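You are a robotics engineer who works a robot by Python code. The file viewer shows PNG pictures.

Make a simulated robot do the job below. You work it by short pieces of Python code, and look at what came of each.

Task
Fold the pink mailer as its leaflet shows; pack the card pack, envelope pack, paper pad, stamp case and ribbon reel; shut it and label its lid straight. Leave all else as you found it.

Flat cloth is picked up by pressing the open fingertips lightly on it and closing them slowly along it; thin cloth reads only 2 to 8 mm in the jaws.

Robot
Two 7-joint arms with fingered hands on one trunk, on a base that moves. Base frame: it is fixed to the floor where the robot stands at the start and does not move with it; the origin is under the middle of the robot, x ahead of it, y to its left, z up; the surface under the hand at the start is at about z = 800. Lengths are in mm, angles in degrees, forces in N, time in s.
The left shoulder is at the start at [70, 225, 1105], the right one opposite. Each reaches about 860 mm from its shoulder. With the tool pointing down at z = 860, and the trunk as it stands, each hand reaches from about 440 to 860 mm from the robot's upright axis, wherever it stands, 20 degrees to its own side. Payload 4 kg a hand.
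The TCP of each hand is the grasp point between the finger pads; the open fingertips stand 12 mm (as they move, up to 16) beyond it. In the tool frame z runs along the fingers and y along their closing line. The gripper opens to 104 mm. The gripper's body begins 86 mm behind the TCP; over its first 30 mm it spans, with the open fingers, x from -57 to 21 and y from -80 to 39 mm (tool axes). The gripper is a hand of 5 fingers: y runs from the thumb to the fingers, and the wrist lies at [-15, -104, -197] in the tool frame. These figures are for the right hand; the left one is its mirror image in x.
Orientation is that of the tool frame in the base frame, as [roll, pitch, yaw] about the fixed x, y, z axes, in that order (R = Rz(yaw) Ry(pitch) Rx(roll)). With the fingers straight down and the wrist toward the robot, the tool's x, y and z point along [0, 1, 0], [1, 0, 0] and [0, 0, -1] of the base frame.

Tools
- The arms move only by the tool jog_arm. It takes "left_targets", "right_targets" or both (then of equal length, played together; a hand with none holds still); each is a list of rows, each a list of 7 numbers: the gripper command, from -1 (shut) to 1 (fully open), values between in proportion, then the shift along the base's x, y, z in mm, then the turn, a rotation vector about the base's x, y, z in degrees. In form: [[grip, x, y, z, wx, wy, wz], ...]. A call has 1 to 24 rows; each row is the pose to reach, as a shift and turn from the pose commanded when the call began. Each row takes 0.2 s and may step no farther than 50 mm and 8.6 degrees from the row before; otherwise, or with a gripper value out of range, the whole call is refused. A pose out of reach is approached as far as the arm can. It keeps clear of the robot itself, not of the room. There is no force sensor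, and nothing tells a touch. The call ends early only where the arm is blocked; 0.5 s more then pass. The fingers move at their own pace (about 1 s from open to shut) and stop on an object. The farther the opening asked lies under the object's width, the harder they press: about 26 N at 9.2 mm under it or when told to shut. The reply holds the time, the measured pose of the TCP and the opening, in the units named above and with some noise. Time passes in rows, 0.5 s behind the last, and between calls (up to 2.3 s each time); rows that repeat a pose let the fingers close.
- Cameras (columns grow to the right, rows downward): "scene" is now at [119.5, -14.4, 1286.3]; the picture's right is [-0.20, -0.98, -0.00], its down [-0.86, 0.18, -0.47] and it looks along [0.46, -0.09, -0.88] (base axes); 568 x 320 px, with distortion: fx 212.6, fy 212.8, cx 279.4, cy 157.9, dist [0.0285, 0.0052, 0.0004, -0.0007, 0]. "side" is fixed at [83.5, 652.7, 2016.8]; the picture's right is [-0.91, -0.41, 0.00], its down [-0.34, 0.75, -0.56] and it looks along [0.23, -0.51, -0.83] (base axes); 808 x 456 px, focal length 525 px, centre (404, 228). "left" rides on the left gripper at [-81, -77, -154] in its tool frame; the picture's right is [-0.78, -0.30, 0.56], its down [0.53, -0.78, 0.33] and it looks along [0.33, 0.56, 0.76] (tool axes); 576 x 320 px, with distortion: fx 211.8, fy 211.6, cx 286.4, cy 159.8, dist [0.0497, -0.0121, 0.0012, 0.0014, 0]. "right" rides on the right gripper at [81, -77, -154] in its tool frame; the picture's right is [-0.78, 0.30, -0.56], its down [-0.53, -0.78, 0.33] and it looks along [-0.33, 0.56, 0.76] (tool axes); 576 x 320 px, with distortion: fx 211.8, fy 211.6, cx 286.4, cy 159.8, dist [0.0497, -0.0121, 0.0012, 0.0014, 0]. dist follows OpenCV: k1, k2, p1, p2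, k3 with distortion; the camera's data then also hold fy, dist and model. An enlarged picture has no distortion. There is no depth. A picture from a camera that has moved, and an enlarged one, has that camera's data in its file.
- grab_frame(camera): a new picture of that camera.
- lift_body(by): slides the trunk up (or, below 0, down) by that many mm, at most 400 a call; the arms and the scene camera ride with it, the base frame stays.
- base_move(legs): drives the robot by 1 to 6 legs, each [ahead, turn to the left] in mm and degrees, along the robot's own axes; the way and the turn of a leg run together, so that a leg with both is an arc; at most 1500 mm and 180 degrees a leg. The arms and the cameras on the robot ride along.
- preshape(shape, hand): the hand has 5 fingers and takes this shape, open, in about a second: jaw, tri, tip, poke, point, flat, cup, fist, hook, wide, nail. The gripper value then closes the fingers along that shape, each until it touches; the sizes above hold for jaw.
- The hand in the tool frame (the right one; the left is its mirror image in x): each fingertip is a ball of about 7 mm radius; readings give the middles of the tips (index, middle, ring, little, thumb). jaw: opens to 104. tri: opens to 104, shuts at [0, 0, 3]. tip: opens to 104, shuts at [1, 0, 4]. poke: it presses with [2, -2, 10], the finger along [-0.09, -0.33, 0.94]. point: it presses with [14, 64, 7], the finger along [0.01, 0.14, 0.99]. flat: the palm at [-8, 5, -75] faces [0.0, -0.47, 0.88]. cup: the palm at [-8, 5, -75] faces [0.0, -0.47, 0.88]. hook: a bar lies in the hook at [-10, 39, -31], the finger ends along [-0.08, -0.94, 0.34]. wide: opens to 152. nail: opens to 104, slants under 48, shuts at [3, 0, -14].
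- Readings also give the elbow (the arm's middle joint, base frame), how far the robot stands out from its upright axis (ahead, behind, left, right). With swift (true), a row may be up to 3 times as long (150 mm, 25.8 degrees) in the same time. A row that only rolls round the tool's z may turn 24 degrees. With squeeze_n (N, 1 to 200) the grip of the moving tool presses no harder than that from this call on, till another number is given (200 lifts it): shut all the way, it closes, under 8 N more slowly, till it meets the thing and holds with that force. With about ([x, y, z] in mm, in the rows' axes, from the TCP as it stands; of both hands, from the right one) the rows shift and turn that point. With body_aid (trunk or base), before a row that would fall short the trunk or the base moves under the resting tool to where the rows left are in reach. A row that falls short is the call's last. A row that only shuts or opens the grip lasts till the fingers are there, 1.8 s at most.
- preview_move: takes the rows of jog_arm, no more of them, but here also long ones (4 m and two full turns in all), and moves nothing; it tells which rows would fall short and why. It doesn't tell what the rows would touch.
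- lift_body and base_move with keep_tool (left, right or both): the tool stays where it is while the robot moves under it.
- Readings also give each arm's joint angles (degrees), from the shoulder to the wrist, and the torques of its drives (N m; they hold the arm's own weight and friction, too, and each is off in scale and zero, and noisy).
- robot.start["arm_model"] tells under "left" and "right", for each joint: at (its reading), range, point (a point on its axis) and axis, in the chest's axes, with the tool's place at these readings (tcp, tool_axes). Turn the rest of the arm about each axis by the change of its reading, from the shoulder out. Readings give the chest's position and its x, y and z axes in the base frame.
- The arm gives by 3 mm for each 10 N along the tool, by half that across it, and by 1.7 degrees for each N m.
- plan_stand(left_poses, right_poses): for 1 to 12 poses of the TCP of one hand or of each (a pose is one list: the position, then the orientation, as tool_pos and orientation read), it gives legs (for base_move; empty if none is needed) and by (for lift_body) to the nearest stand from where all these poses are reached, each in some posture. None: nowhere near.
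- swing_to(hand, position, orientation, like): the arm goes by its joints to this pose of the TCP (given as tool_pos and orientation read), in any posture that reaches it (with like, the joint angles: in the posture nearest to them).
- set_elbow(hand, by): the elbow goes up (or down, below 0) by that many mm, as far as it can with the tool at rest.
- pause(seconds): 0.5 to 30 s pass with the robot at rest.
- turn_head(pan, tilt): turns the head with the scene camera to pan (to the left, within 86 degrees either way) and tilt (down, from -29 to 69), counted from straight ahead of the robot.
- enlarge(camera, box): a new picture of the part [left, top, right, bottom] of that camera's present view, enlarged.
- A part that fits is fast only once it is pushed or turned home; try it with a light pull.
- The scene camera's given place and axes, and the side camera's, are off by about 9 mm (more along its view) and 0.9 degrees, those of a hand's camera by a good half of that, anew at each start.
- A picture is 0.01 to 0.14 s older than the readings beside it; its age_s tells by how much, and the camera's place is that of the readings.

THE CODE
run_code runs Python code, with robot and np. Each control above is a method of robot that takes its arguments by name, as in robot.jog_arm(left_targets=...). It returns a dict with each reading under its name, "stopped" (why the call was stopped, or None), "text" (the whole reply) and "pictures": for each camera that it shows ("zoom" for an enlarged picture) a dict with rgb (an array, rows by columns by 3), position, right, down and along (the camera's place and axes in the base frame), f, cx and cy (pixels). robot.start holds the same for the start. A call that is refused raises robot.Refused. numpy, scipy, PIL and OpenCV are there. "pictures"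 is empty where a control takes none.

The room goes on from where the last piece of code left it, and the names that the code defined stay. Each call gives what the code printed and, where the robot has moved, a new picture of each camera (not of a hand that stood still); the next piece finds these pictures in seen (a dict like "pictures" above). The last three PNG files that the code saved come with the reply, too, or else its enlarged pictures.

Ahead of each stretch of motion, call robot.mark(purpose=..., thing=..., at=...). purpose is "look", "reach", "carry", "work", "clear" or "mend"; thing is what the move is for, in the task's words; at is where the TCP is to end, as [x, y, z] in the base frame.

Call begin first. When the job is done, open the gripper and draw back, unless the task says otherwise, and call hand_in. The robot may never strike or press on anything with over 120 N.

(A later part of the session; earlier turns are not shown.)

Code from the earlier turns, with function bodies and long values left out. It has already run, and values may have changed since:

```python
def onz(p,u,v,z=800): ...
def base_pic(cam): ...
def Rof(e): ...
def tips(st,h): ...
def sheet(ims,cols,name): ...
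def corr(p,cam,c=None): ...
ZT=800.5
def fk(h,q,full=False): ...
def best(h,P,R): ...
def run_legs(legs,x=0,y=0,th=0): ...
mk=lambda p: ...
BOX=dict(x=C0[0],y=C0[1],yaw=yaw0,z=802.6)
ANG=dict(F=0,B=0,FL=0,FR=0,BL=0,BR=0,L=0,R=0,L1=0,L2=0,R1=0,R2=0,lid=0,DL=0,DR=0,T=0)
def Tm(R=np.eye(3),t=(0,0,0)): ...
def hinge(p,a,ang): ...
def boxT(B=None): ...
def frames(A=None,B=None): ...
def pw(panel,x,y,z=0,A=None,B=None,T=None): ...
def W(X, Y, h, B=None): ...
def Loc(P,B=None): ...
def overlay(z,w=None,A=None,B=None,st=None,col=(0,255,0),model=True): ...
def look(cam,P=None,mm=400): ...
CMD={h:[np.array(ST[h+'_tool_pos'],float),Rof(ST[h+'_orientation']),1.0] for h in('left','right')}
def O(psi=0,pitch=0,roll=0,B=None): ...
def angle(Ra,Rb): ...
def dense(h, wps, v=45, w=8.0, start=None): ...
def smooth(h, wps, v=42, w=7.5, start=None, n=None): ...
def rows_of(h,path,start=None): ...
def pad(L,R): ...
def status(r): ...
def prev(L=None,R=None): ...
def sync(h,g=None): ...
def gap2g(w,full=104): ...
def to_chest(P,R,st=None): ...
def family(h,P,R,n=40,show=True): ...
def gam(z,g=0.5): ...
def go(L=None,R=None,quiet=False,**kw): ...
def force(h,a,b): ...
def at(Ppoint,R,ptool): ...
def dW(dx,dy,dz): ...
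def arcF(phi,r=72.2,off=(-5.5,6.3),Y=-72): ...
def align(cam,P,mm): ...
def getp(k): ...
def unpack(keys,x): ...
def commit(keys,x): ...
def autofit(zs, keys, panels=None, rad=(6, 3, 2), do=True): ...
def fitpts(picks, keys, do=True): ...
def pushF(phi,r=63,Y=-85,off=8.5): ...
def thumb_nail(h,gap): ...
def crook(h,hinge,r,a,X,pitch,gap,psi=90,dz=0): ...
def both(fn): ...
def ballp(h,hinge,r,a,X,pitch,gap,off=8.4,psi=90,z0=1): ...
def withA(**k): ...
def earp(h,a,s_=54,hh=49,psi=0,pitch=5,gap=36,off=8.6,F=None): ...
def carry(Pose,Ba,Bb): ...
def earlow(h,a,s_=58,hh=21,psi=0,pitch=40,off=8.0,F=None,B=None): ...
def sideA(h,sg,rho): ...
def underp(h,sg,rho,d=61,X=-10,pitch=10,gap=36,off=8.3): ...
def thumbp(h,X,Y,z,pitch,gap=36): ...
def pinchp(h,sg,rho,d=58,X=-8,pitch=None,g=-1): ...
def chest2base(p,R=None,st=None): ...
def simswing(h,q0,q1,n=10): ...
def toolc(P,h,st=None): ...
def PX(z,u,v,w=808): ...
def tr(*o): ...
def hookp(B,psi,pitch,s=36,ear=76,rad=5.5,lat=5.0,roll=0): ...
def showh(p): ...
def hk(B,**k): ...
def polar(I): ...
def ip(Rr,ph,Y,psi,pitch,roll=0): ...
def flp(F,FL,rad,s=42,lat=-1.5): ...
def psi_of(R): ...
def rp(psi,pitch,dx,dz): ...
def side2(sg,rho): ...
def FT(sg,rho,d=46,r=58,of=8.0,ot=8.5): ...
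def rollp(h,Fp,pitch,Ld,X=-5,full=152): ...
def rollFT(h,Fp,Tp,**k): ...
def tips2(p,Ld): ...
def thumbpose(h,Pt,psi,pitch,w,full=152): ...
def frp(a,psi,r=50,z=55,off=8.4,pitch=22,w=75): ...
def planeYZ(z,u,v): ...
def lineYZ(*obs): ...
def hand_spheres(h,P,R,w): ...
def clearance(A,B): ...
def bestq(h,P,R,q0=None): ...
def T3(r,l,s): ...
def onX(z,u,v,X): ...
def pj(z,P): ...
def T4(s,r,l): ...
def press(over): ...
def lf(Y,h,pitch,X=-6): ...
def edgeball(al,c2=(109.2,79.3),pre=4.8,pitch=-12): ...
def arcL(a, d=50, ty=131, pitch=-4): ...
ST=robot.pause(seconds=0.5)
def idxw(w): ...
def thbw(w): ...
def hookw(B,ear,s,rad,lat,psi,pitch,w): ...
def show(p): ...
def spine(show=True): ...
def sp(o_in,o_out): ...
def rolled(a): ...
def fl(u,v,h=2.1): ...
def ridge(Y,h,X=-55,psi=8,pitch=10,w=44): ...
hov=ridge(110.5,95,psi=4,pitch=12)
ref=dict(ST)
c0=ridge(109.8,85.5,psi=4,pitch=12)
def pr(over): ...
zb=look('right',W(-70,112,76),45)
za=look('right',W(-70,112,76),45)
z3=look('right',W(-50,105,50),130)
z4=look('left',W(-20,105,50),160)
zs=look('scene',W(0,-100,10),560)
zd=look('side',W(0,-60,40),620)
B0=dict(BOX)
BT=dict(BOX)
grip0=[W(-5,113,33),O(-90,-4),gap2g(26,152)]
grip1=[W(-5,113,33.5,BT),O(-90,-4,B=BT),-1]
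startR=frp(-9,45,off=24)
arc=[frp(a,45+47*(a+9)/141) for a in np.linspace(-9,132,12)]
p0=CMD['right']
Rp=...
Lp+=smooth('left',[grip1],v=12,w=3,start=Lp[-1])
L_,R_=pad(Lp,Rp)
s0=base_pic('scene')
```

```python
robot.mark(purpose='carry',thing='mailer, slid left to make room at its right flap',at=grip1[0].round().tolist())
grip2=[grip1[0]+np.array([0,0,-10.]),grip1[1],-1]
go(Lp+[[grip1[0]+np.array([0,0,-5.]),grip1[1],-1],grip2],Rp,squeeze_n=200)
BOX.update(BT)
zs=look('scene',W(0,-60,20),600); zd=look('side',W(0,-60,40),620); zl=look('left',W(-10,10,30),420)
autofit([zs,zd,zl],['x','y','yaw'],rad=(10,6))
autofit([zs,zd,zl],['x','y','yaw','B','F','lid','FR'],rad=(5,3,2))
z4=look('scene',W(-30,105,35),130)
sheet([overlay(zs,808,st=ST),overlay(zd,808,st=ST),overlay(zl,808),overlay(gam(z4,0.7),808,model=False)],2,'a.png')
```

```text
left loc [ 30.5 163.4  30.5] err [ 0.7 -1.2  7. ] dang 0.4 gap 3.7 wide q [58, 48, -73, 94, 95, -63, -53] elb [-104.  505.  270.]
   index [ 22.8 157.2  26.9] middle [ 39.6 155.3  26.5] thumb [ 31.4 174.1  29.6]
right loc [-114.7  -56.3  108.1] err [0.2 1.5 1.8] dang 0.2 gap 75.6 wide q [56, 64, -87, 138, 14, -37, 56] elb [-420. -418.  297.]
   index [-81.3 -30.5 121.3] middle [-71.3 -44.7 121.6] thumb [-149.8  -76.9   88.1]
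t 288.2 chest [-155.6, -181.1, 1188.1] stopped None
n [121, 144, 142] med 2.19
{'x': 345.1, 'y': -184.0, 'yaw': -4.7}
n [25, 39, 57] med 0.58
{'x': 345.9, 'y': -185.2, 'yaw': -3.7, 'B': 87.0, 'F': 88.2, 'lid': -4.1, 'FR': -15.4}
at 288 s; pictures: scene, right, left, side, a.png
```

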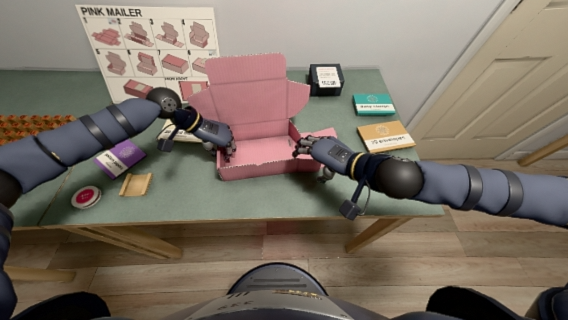

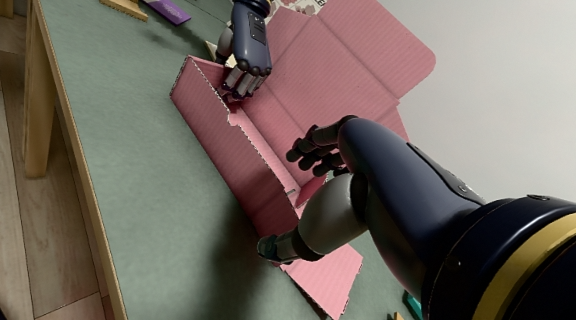

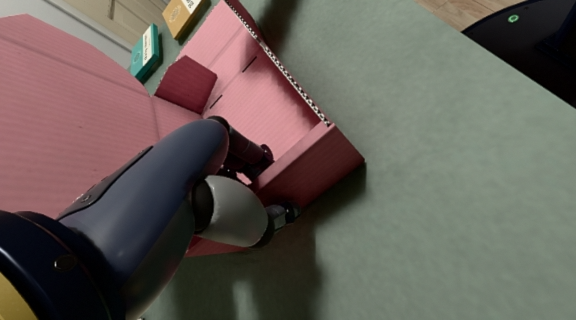

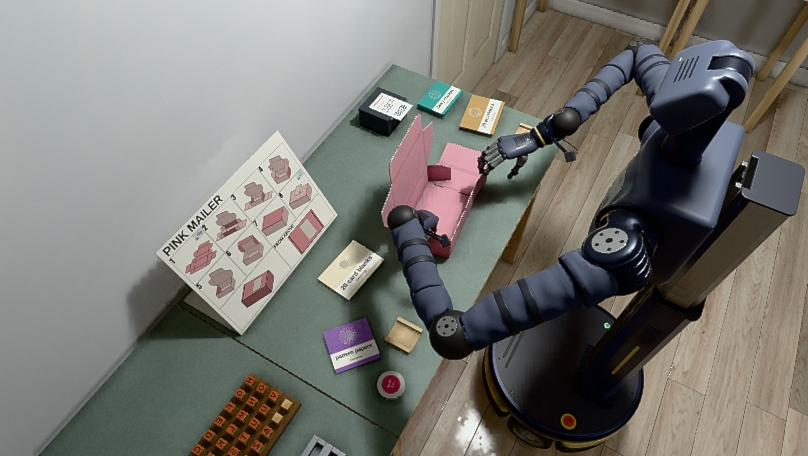

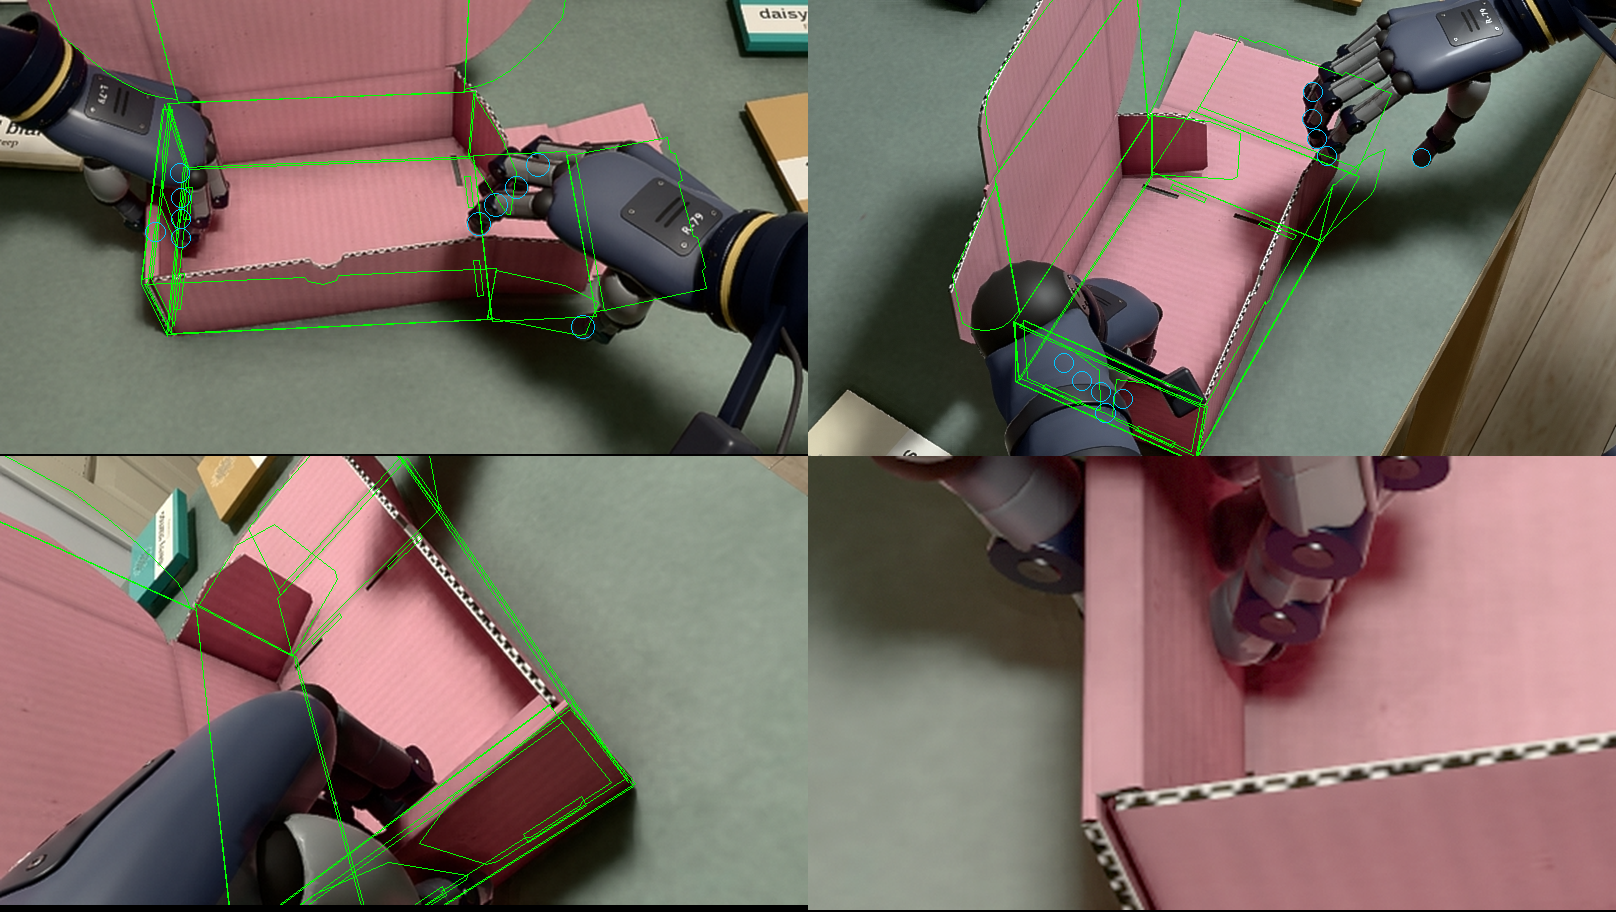

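```python
BOX.update(x=356,y=-183,yaw=1.5); ANG.update(F=88,B=85,lid=-1.6,FR=-9)
autofit([zs,zd,zl],['x','y','yaw'],rad=(8,5))
zr=look('right',W(-30,0,30),420)
autofit([zs,zd,zl,zr],['x','y','yaw','B','F','lid','FR'],rad=(4,3,2))
sheet([overlay(zs,808,st=ST),overlay(zd,808,st=ST),overlay(zl,808),overlay(zr,808,st=ST)],2,'a.png')
```

```text
n [176, 244, 208] med 1.02
{'x': 356.2, 'y': -181.3, 'yaw': 1.7}
n [92, 165, 124, 108] med 0.47
{'x': 356.2, 'y': -182.0, 'yaw': 1.9, 'B': 85.6, 'F': 89.7, 'lid': -2.0, 'FR': -10.0}
at 288 s; pictures: a.png
```

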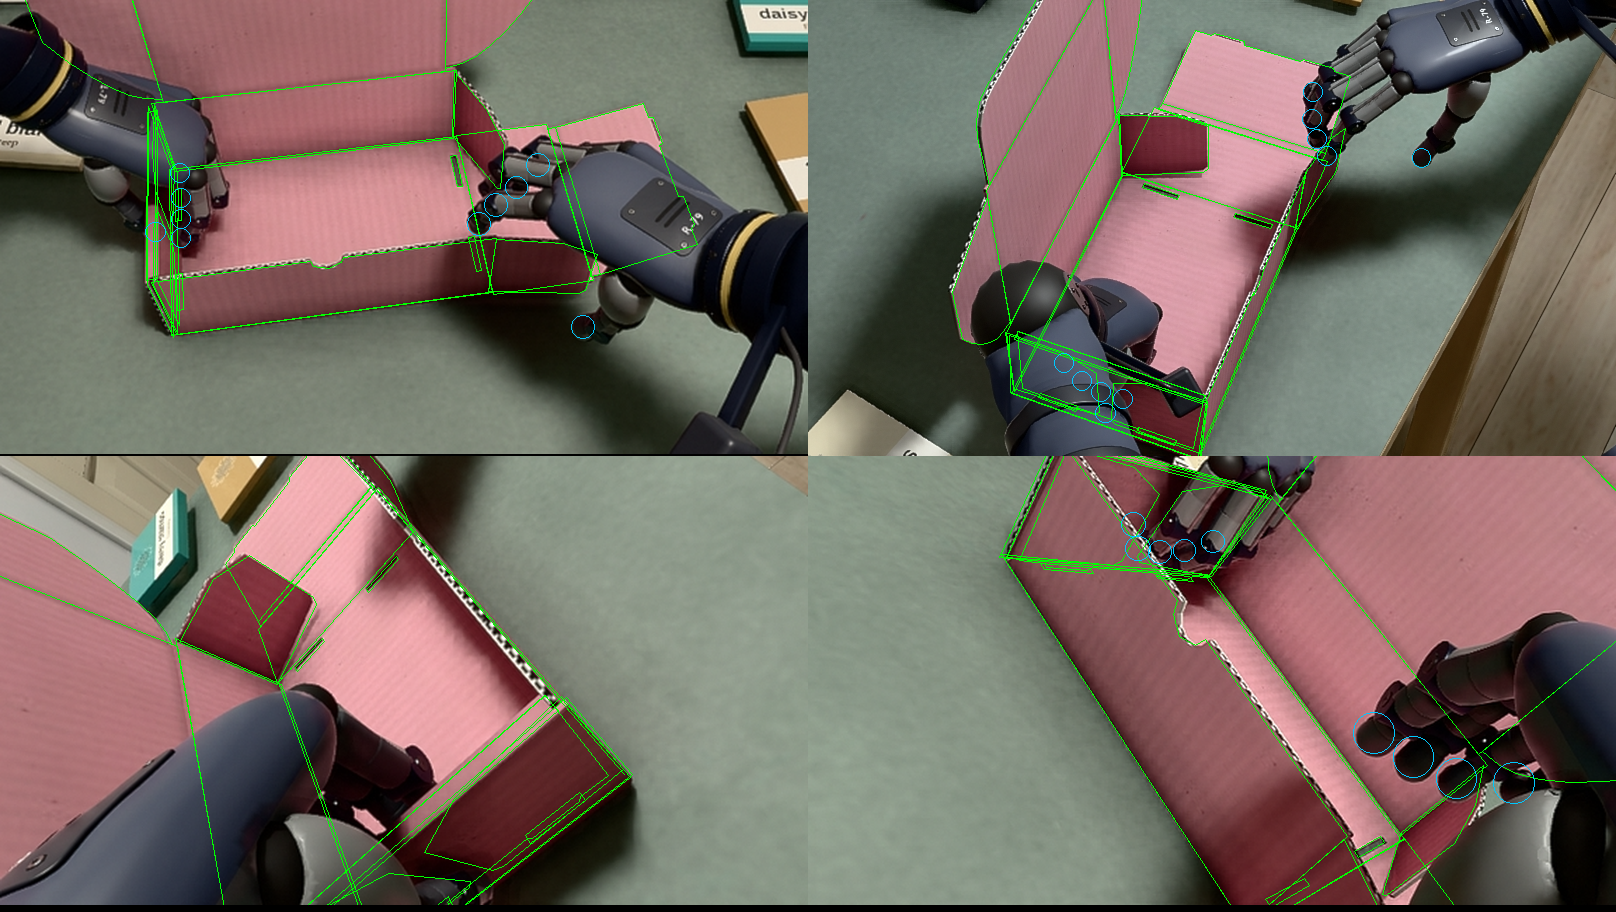

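```python
st0=frp(-10,45,r=52,off=16)
arc=[frp(a,45+45*(a+10)/146,r=52) for a in np.linspace(-10,136,19)]
Rp=smooth('right',[[st0[0]+dW(-8,0,6),st0[1],st0[2]],st0],v=25)+arc+[arc[-1]]
back=[frp(a,90,r=52) for a in (120,104,88,72,60)]
print(len(Rp))
r=prev(None,Rp)
robot.mark(purpose='work',thing='front-right ear of the mailer',at=arc[-1][0].round().tolist())
ref=dict(ST)
if not any('short' in k for k in r): go(None,Rp)
print(force('right',ref,ST)[0].round(1))
zs=look('scene',W(0,-40,20),500); zd=look('side',W(0,-40,40),520); zl=look('left',W(-10,-30,30),420); zr=look('right',W(-50,-90,40),250)
ANG['FR']=132
sheet([overlay(zs,808,st=ST),overlay(zd,808,st=ST),overlay(zl,808),overlay(zr,808,st=ST)],2,'a.png')
```

```text
23
every row is in reach
right fingertips at the last pose, as now bent (base frame): [[318.0, -181.0, 887.0], [335.0, -180.0, 888.0], [352.0, -181.0, 892.0], [367.0, -184.0, 905.0], [327.0, -264.0, 855.0]]
left loc [ -2.3 110.6  30.3] err [ 0.3 -1.4  6.8] dang 0.2 gap 3.4 wide q [59, 48, -74, 94, 95, -62, -53] elb [-175.  436.  273.]
   index [ -9.2 103.6  26.7] middle [  7.7 103.7  26.2] thumb [ -1.8 121.8  28.8]
right loc [-31.3 -39.9  73.8] err [ 0.8  0.6 -0.5] dang 0.3 gap 72.3 wide q [99, 23, -137, 88, 18, 35, 59] elb [-184. -374.  422.]
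   index [-37.3   2.6  86.7] middle [-19.8   3.5  87. ] thumb [-29.7 -80.9  55.7]
t 293.2 chest [-157.0, -180.9, 1188.1] stopped None
[-4.7  1.5 -7.4]
at 293 s; pictures: scene, right, side, a.png
```

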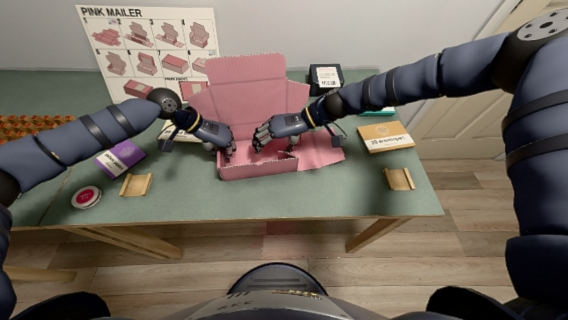

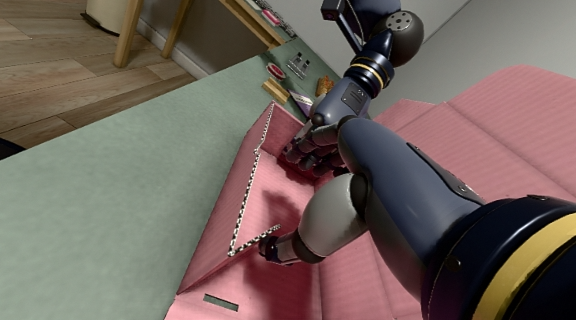

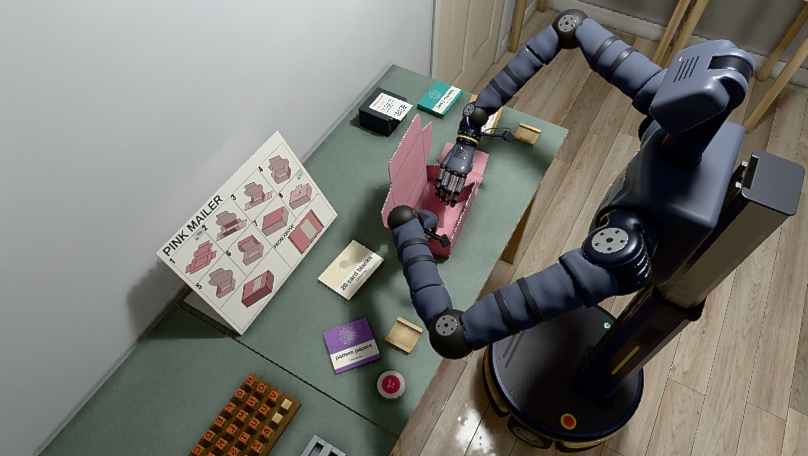

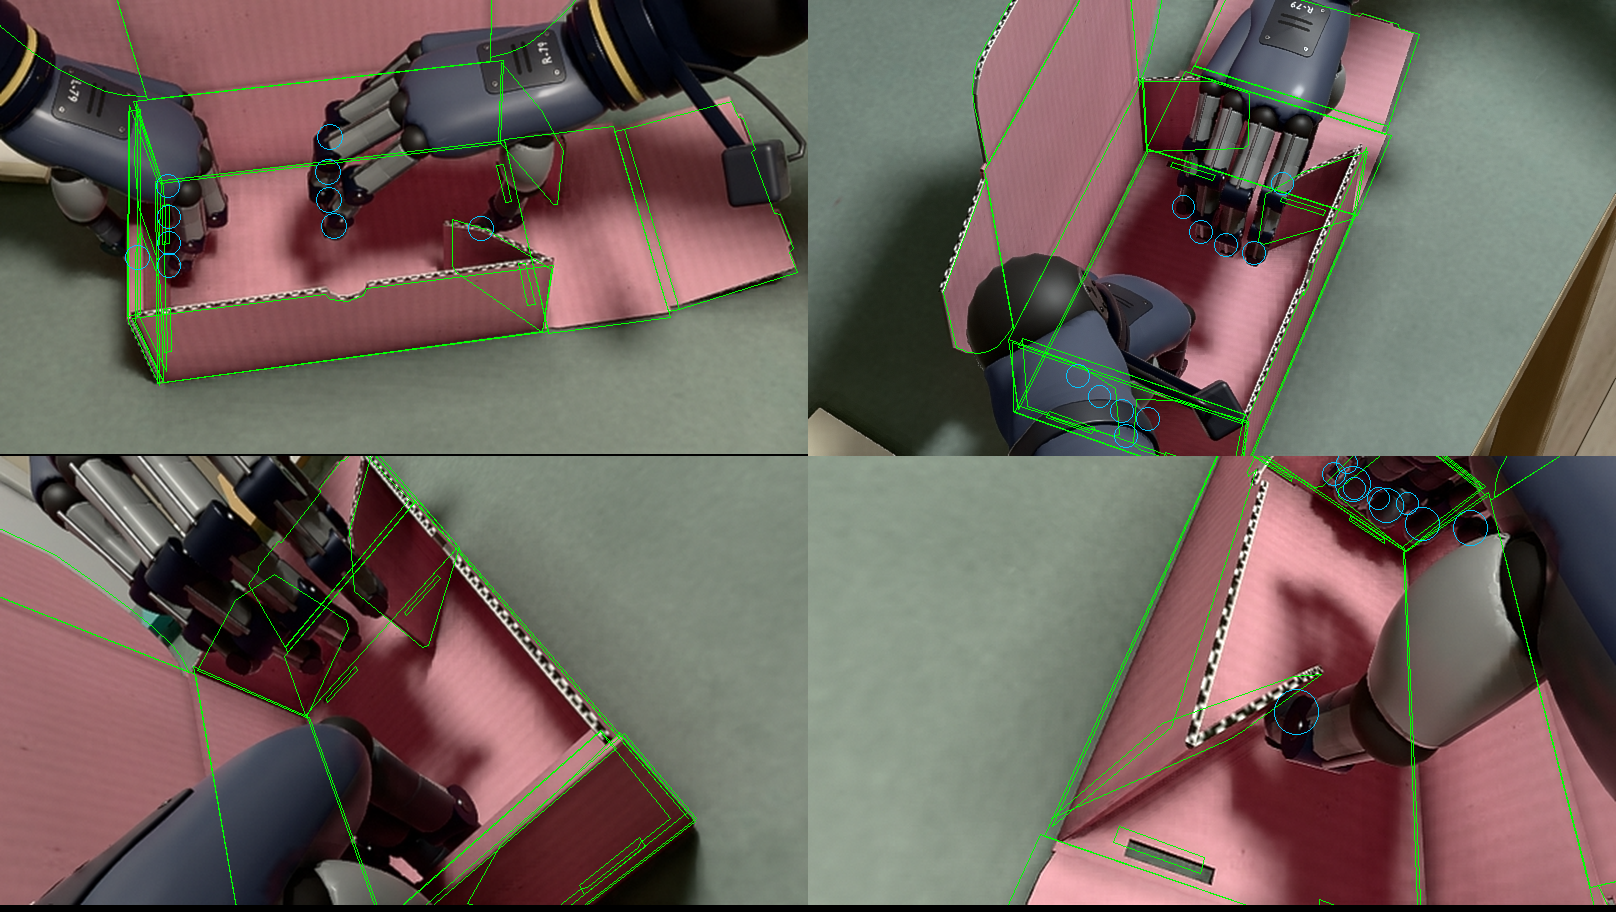

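```python
autofit([zs,zd,zl],['x','y','yaw','B','F','FR'],rad=(4,3,2))
def sideR(sg,t1,t2):
    # (|Y|,h) of the creases, direction and outer normal of outer and inner wall
    u=lambda a:np.array([np.cos(np.radians(a)),np.sin(np.radians(a))]); n=lambda a:np.array([np.sin(np.radians(a)),-np.cos(np.radians(a))])
    C0=np.array([116.2,1.0]); C1=C0+75.3*u(sg); C2=C1+7*u(sg+t1); return C0,C1,C2,u(sg),n(sg),u(sg+t1+t2),n(sg+t1+t2)
def thR(Y,h,pitch,w,X=0,psi=90): return thumbpose('right',W(X,-Y,h),psi,pitch,w)
def fingL(Y,h,pitch=28,w=65,X=0,psi=-98):   # left middle finger's tip
    R=O(psi,pitch); return [at(W(X,Y,h),R,np.array([10.8,w/2+7.3,4.0])),R,gap2g(w,152)]
pin=thR(194,5.5,30,4,X=-30)
Rp1=[frp(a,90,r=52) for a in (122,106,90,76,64)]
Rp1+=smooth('right',[[W(-24,-140,86),O(90,26),gap2g(40,152)],[W(-28,-186,62),O(90,30),gap2g(4,152)],thR(194,16,30,4,X=-30)],v=36,start=Rp1[-1])+[thR(194,9,30,4,X=-30),pin]
# lift
def liftR(sg,rho,d=62,pitch=32,w=36,X=0):
    C0,C1,C2,d0,n0,d2,n2=sideR(sg,rho*0.45,rho*0.55); p=C2+d*d2+9.2*n2; return thR(p[0],p[1],pitch,w,X=X)
def pinR(sg,rho,d=60,pitch=None,g=-1,X=0):
    C0,C1,C2,d0,n0,d2,n2=sideR(sg,rho*0.45,rho*0.55); p=C2+d*d2; pitch=min(90-sg-rho,32) if pitch is None else pitch; R=O(90,pitch)
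    return [at(W(X,-p[0],p[1]),R,np.array([0,0,3.5])),R,g]
pre2=[thR(200,34,31,12,X=-24),thR(250,44,32,30,X=-10),thR(288,26,32,36),thR(283,11,32,36)]
up=[thR(272,11,32,36),thR(264,13,32,36)]+[liftR(*a) for a in ((4,18),(10,20),(18,22),(26,24),(34,24))]
pn=[pinR(sg,rho) for sg,rho in ((38,22),(46,20),(55,18),(64,16),(73,15),(82,15))]
r=prev(None,Rp1+pre2+up+pn)
for p in Rp1+pre2+up+pn: print(Loc(p[0]).round(1),round((p[2]+1)*76),end=' | ')
print()
hk=fingL(-112,43)
pL=CMD['left']
Lp=[[pL[0]+np.array([0,0,9.]),pL[1],gap2g(10,152)],[pL[0]+np.array([0,0,14.]),pL[1],gap2g(34,152)]]
Lp+=smooth('left',[[W(-6,108,92),O(-98,4),gap2g(55,152)],[W(-8,50,116),O(-98,16),gap2g(65,152)],fingL(-100,104),fingL(-146,88),fingL(-149,53)],v=40,start=Lp[-1])+[fingL(-135,53),fingL(-122,53),fingL(-112,52),hk]
r=prev(Lp,None)
print([clearance(hand_spheres('left',a[0],a[1],65),hand_spheres('right',pin[0],pin[1],4))[0] for a in Lp])
print([clearance(hand_spheres('left',hk[0],hk[1],65),hand_spheres('right',b[0],b[1],max((b[2]+1)*76,0)))[0] for b in pre2+up+pn])
for p in Lp:
    w=(p[2]+1)*76; S=hand_spheres('left',p[0],p[1],w); print(Loc(S[0,:3]).round(),Loc(S[32,:3]).round(),end=' | ')
```

```text
n [110, 179, 139] med 0.31
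{'x': 357.3, 'y': -181.6, 'yaw': 2.4, 'B': 85.6, 'F': 90.2, 'FR': 130.2}
every row is in reach
right fingertips at the last pose, as now bent (base frame): [[355.0, -257.0, 937.0], [372.0, -256.0, 937.0], [389.0, -255.0, 941.0], [403.0, -250.0, 954.0], [365.0, -345.0, 949.0]]
[-25.8 -51.7  74.3] 75 | [-22.  -65.9  74.3] 75 | [-22.3 -80.5  74.3] 75 | [-25.9 -92.9  74.3] 75 | [ -31.2 -102.5   74.3] 75 | [ -24.1 -133.3   85.6] 46 | [ -25.9 -167.9   78.5] 22 | [ -28.3 -186.3   57.7] 4 | [ -30.  -187.2   23.3] 4 | [ -30.  -187.2   16.3] 4 | [ -30.  -187.2   12.8] 4 | [ -24.  -189.8   43.4] 12 | [ -10.  -232.2   58.1] 30 | [   0.  -267.6   41.7] 36 | [   0.  -262.6   26.7] 36 | [   0.  -251.6   26.7] 36 | [  -0.  -243.6   28.7] 36 | [  -0.  -238.7   38.1] 36 | [  -0.  -234.9   55.1] 36 | [  -0. -227.   76.] 36 | [   0.  -216.    95.5] 36 | [  -0.  -203.9  111.4] 36 | [  -0.  -212.   107.5] 0 | [   0.  -198.4  118.9] 0 | [  -0.  -181.1  129.7] 0 | [  -0.  -162.5  137.8] 0 | [   0.  -141.7  143.4] 0 | [   0.  -119.1  145.6] 0 | 
every row is in reach
left fingertips at the last pose, as now bent (base frame): [[348.0, -263.0, 829.0], [365.0, -263.0, 828.0], [381.0, -261.0, 831.0], [397.0, -257.0, 841.0], [356.0, -247.0, 821.0]]
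[np.float64(227.0), np.float64(227.4), np.float64(233.7), np.float64(221.5), np.float64(183.9), np.float64(147.6), np.float64(108.9), np.float64(70.4), np.float64(29.3), np.float64(16.6), np.float64(30.5), np.float64(43.5), np.float64(53.4), np.float64(53.4)]
[np.float64(50.7), np.float64(86.9), np.float64(116.9), np.float64(112.1), np.float64(101.2), np.float64(93.1), np.float64(87.9), np.float64(85.8), np.float64(84.4), np.float64(81.4), np.float64(76.1), np.float64(92.7), np.float64(84.0), np.float64(72.3), np.float64(61.1), np.float64(49.3), np.float64(36.8)]
[-10. 101.  28.] [ -1. 124.  30.] | [-12.  89.  32.] [  1. 136.  36.] | [-16.  79.  78.] [ -1. 141.  77.] | [-18.  57. 107.] [ -2. 129.  97.] | [-19.  11. 123.] [ -3.  87. 102.] | [-19. -26. 121.] [-3. 47. 94.] | [-18. -64. 112.] [-2.  7. 81.] | [ -17. -102.  103.] [ -1. -33.  66.] | [ -17. -142.   90.] [ -1. -73.  54.] | [ -17. -147.   53.] [ -1. -77.  17.] | [ -17. -133.   53.] [ -1. -63.  17.] | [ -17. -120.   53.] [ -1. -50.  17.] | [ -17. -110.   52.] [ -1. -40.  16.] | [ -17. -110.   43.] [ -1. -40.   7.] |
at 293 s; pictures: scene, side
```

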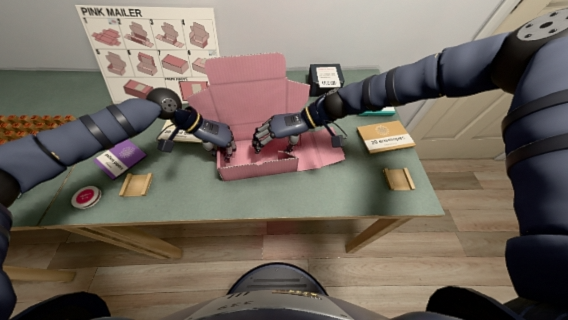

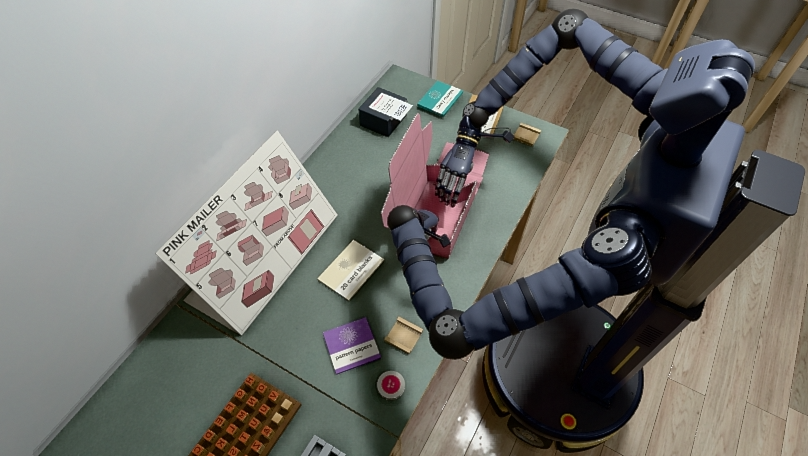

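```python
pin=thR(194,5.0,27,4,X=-30)
Rp1=[frp(a,90,r=52) for a in (120,102,84,68,54)]
Rp1+=smooth('right',[[W(-30,-142,86),O(90,25),gap2g(40,152)],[W(-30,-186,60),O(90,27),gap2g(4,152)],thR(194,16,27,4,X=-30)],v=34,start=Rp1[-1])+[thR(194,9,27,4,X=-30),pin]
robot.mark(purpose='reach',thing='right flap of the mailer, to pin it',at=pin[0].round().tolist())
go(None,Rp1)
fl_=lambda Y,h: fingL(Y,h,X=-3)
pL=CMD['left']
Lp=[[pL[0]+np.array([0,0,9.]),pL[1],gap2g(10,152)],[pL[0]+np.array([0,0,14.]),pL[1],gap2g(34,152)]]
Lp+=smooth('left',[[W(-6,108,96),O(-98,4),gap2g(55,152)],[W(-8,50,118),O(-98,16),gap2g(65,152)],fl_(-100,104),fl_(-147,88)],v=40,start=Lp[-1])
zs=look('scene',W(0,-40,20),500); zd=look('side',W(0,-40,40),520); zl=look('left',W(-10,-30,30),420)
ANG['FR']=66
autofit([zs,zd,zl],['x','y','yaw','B','F','FR','BR'],rad=(4,3,2))
sheet([overlay(zs,808,st=ST),overlay(zd,808,st=ST),overlay(zl,808)],2,'a.png')
```

```text
left loc [ -4.2 111.5  28.6] err [-1.4 -0.1  5.1] dang 0.2 gap 3.3 wide q [59, 48, -74, 94, 95, -62, -53] elb [-172.  435.  266.]
   index [ -8.1 103.9  24.6] middle [  5.8 104.6  24.5] thumb [ -1.4 122.2  27.3]
right loc [ -30.3 -188.3   17.8] err [-0.3 -1.6  5.8] dang 0.4 gap 17.1 wide q [82, 39, -125, 70, 0, 58, 58] elb [-243. -443.  339.]
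   index [ -36.2 -174.8   19.6] middle [ -19.6 -174.1   20.7] thumb [ -30.4 -199.6   11.1]
t 295.9 chest [-158.1, -181.1, 1188.1] stopped None
n [116, 181, 155] med 0.36
{'x': 357.8, 'y': -180.6, 'yaw': 2.2, 'B': 85.8, 'F': 90.6, 'FR': 70.2, 'BR': 66.2}
at 296 s; pictures: scene, right, side, a.png
```

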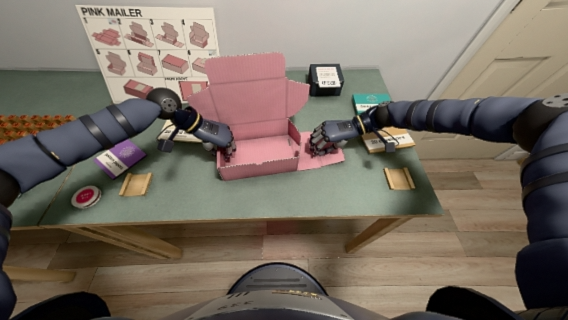

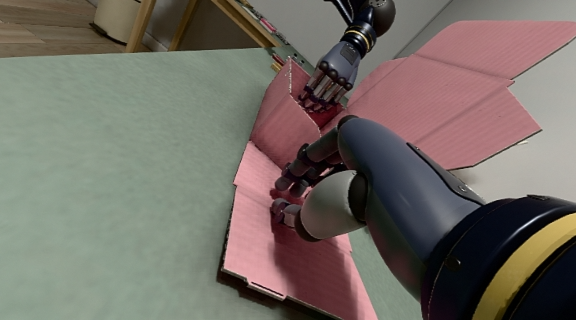

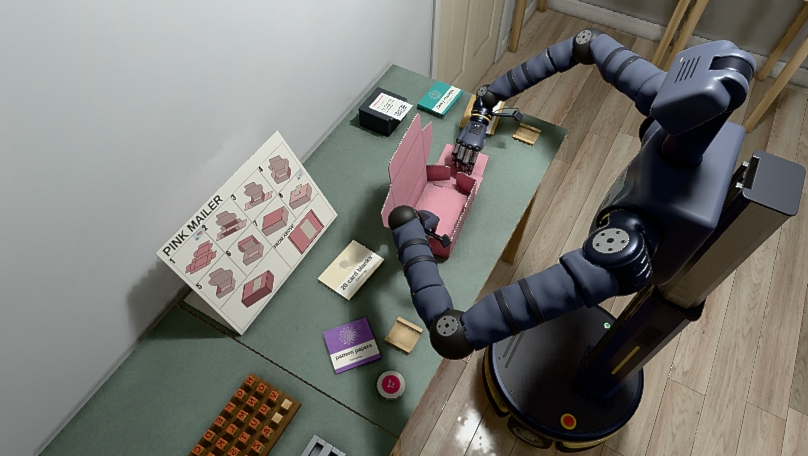

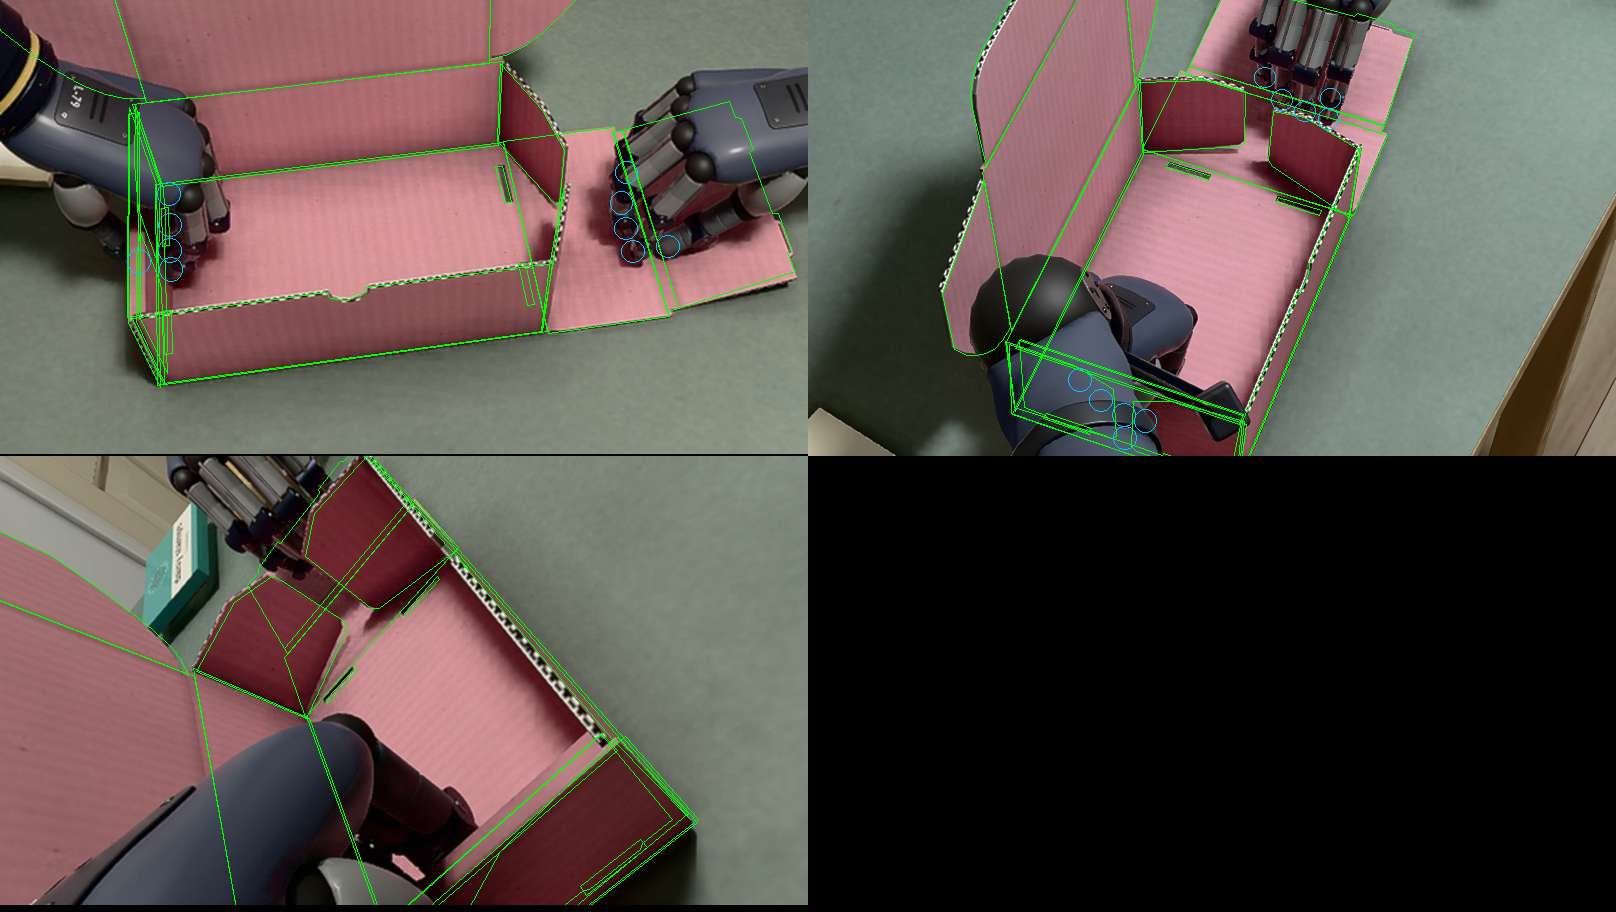

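```python
Lp=[[pL[0]+np.array([0,0,9.]),pL[1],gap2g(10,152)],[pL[0]+np.array([0,0,14.]),pL[1],gap2g(34,152)]]
Lp+=smooth('left',[[W(-6,108,96),O(-98,4),gap2g(55,152)],[W(-8,50,118),O(-98,16),gap2g(65,152)],fl_(-100,104),fl_(-147,90)],v=40,start=Lp[-1])+[fl_(-151,74),fl_(-151,54)]
RS=hand_spheres('right',np.array(ST['right_tool_pos']),Rof(ST['right_orientation']),12)
print([clearance(hand_spheres('left',a[0],a[1],65),RS)[0] for a in Lp])
robot.mark(purpose='reach',thing='both right ears of the mailer',at=Lp[-1][0].round().tolist())
go(Lp,None)
print([Loc(p).round(1).tolist() for p in tips(ST,'left')])
zs=look('scene',W(0,-130,40),200); zd=look('side',W(0,-130,40),220); zl=look('left',W(0,-120,30),220); zr=look('right',W(-10,-140,40),200); z4=look('scene',W(0,105,25),200)
sheet([overlay(gam(z,0.8),808,st=ST,model=m) for z,m in ((zs,1),(zd,1),(zl,1),(zr,0),(z4,0))],2,'a.png')
```

```text
[np.float64(223.5), np.float64(223.8), np.float64(230.6), np.float64(227.1), np.float64(195.1), np.float64(162.2), np.float64(127.9), np.float64(92.5), np.float64(57.5), np.float64(22.2), np.float64(12.9), np.float64(12.2)]
left loc [  -8.7 -112.7   39.5] err [-0.1  0.1  0.7] dang 0.2 gap 65.0 wide q [49, 24, -66, 78, 111, -46, -69] elb [-156.  313.  191.]
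   index [ -20.6 -148.9   54.5] middle [  -2.4 -150.    54.5] thumb [ -3.4 -78.5  17.7]
right loc [ -27.3 -186.1   17.4] err [2.6 1.7 5.4] dang 0.3 gap 4.6 wide q [82, 39, -124, 70, 0, 58, 58] elb [-243. -447.  340.]
   index [ -33.6 -176.1   17.6] middle [ -15.8 -176.1   18.3] thumb [ -26.8 -192.5    9.9]
t 299.7 chest [-154.7, -180.1, 1187.3] stopped None
[[-20.6, -148.9, 54.5], [-2.4, -150.0, 54.5], [13.1, -151.8, 58.9], [29.8, -149.9, 70.9], [-3.4, -78.5, 17.7]]
at 300 s; pictures: scene, right, left, side, a.png
```

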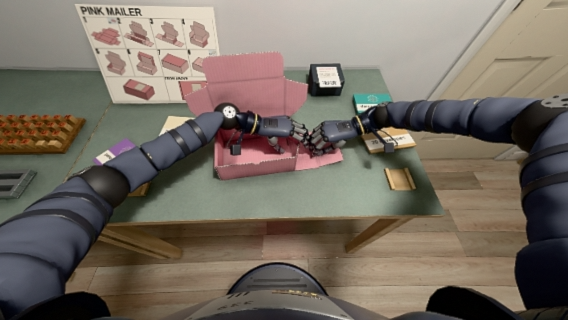

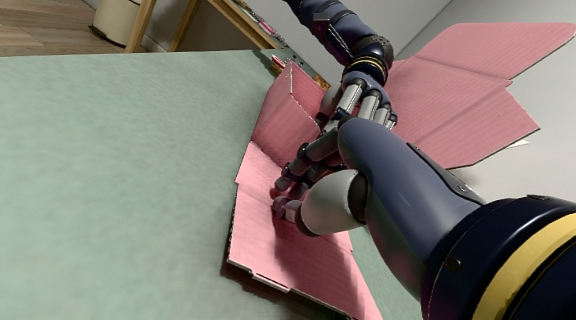

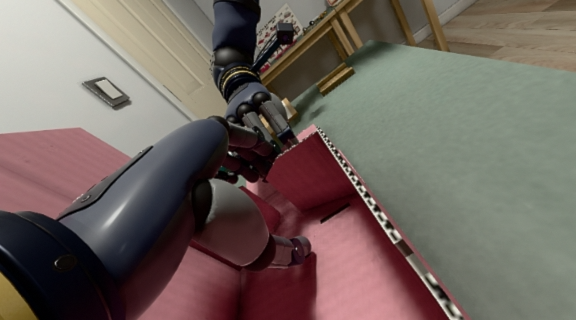

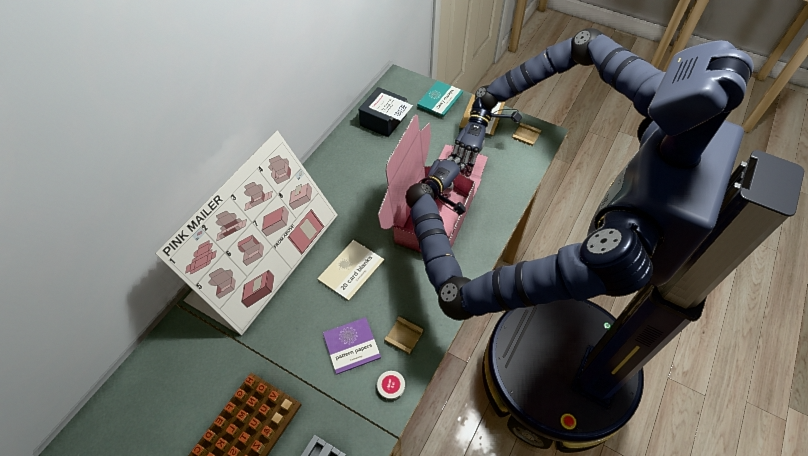

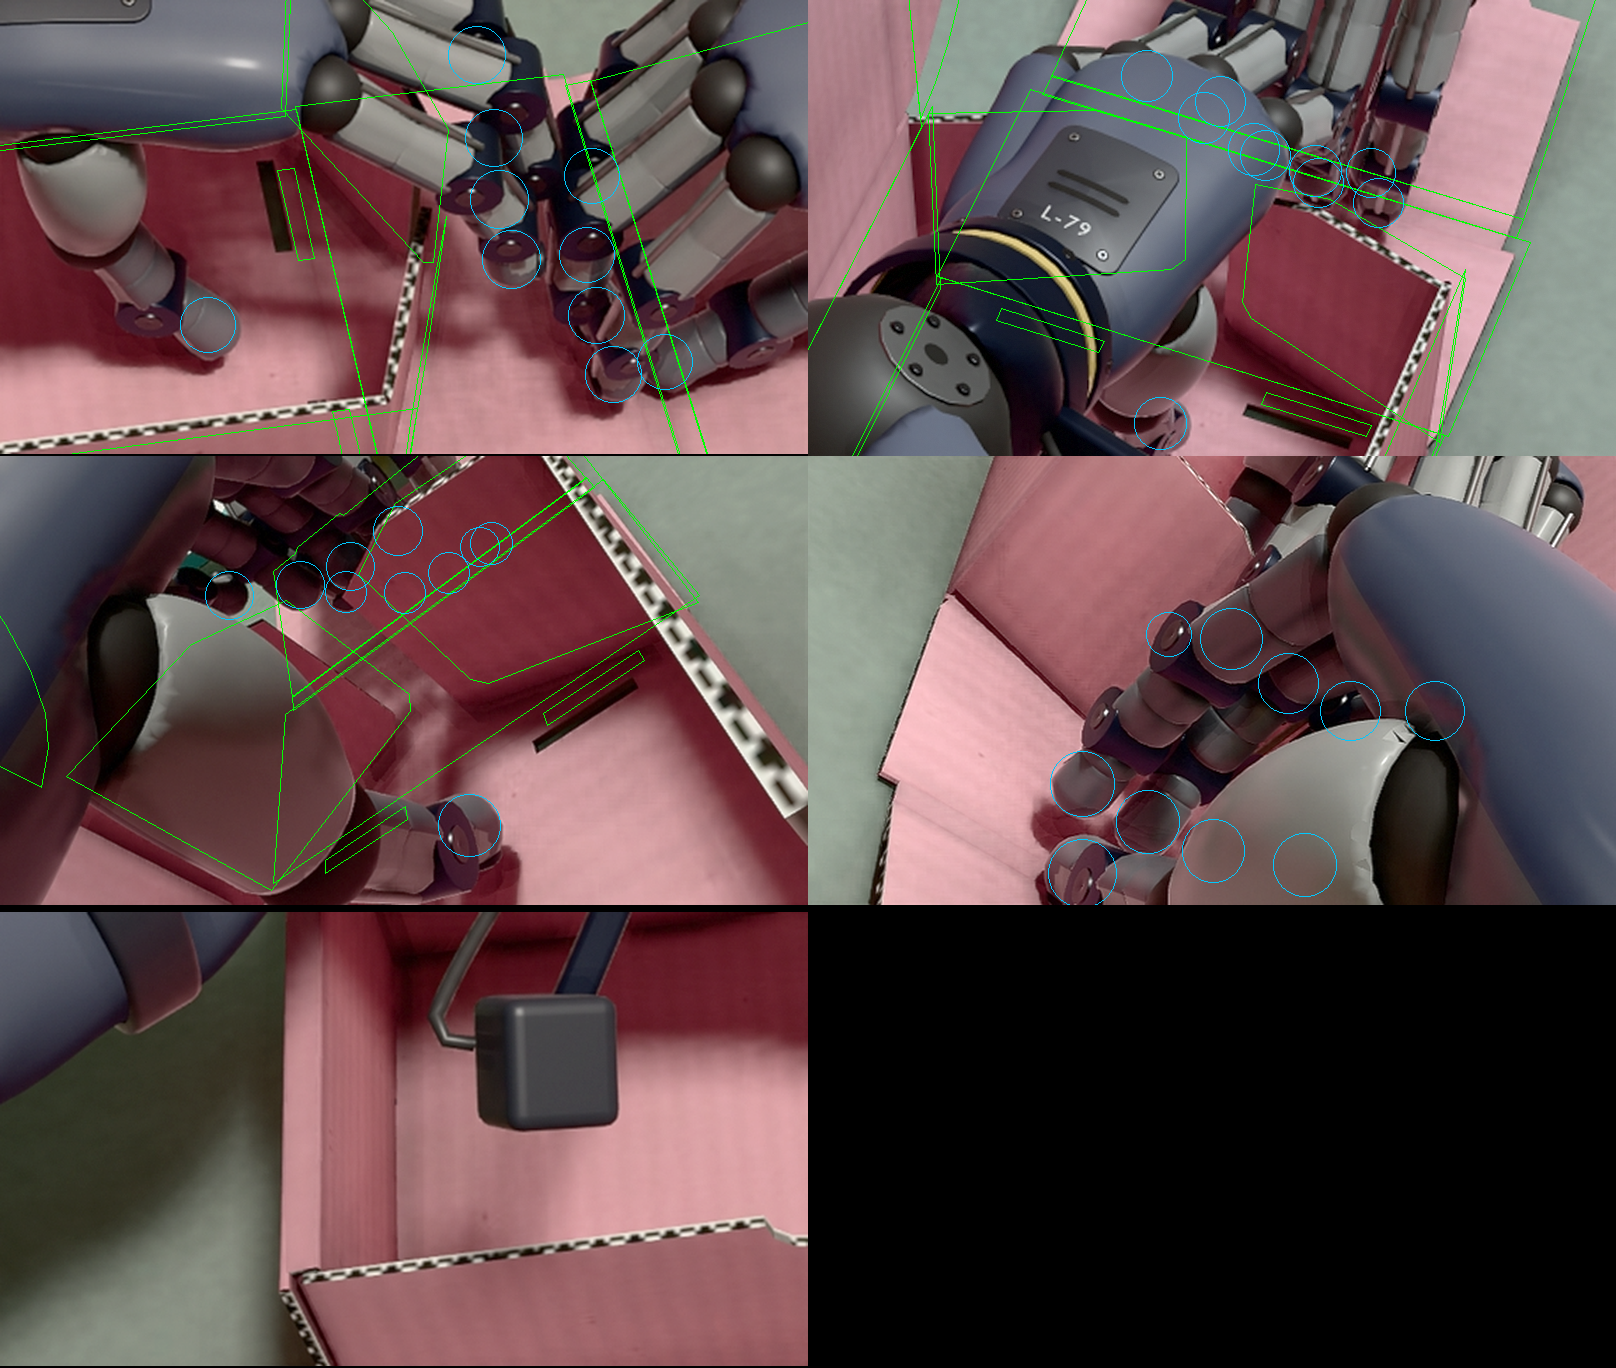

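```python
def refit(keys=('x','y','yaw'),cams=('scene','side'),c=(0,-30,30),mm=560,rad=(9,5,3,2)):
    zs=[look(cam,W(*c),mm) for cam in cams]; autofit(zs,list(keys),rad=rad); return zs
P=W(3,6,0); BOX['x'],BOX['y']=P[0],P[1]
zz=refit(('x','y','yaw','F','B'),rad=(6,4,2))
hk=fl_(-112,41)
Lp=[fl_(-140,53),fl_(-130,53),fl_(-120,52),fl_(-112,51),fl_(-112,46),hk]
robot.mark(purpose='work',thing='both right ears, held in',at=hk[0].round().tolist())
ref=dict(ST); go(Lp,None)
print([Loc(p).round(1).tolist() for p in tips(ST,'left')],force('left',ref,ST)[0].round(1))
ANG.update(FR=100,BR=100)
zs=look('scene',W(0,-130,40),240); zd=look('side',W(0,-130,40),260); zl=look('left',W(0,-110,30),240); zr=look('right',W(-10,-140,40),240)
sheet([overlay(gam(z,0.8),808,st=ST,model=m) for z,m in ((zs,1),(zd,1),(zl,1),(zr,1))],2,'a.png')
```

```text
n [147, 186] med 0.25
{'x': 360.9, 'y': -173.2, 'yaw': 1.9, 'F': 93.0, 'B': 85.7}
left loc [ -9.1 -73.4  33.9] err [-0.6  0.4  8.1] dang 1.1 gap 63.5 wide q [47, 30, -64, 80, 115, -49, -74] elb [-175.  337.  190.]
   index [ -21.  -108.3   48.5] middle [  -2.9 -110.6   49.3] thumb [ -5.  -40.1  12.2]
right loc [ -31.3 -192.8   18.7] err [0.8 2.5 6.7] dang 0.4 gap 5.4 wide q [82, 39, -124, 70, 0, 58, 58] elb [-246. -452.  341.]
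   index [ -37.7 -182.8   18.9] middle [ -19.9 -182.7   19.6] thumb [ -31.3 -200.6   12.1]
t 301.4 chest [-157.0, -178.9, 1187.7] stopped None
[[-21.0, -108.3, 48.5], [-2.9, -110.6, 49.3], [12.6, -112.3, 53.9], [27.1, -111.5, 67.3], [-5.0, -40.1, 12.2]] [ 0.4 -1.6 12.5]
at 301 s; pictures: scene, left, side, a.png
```

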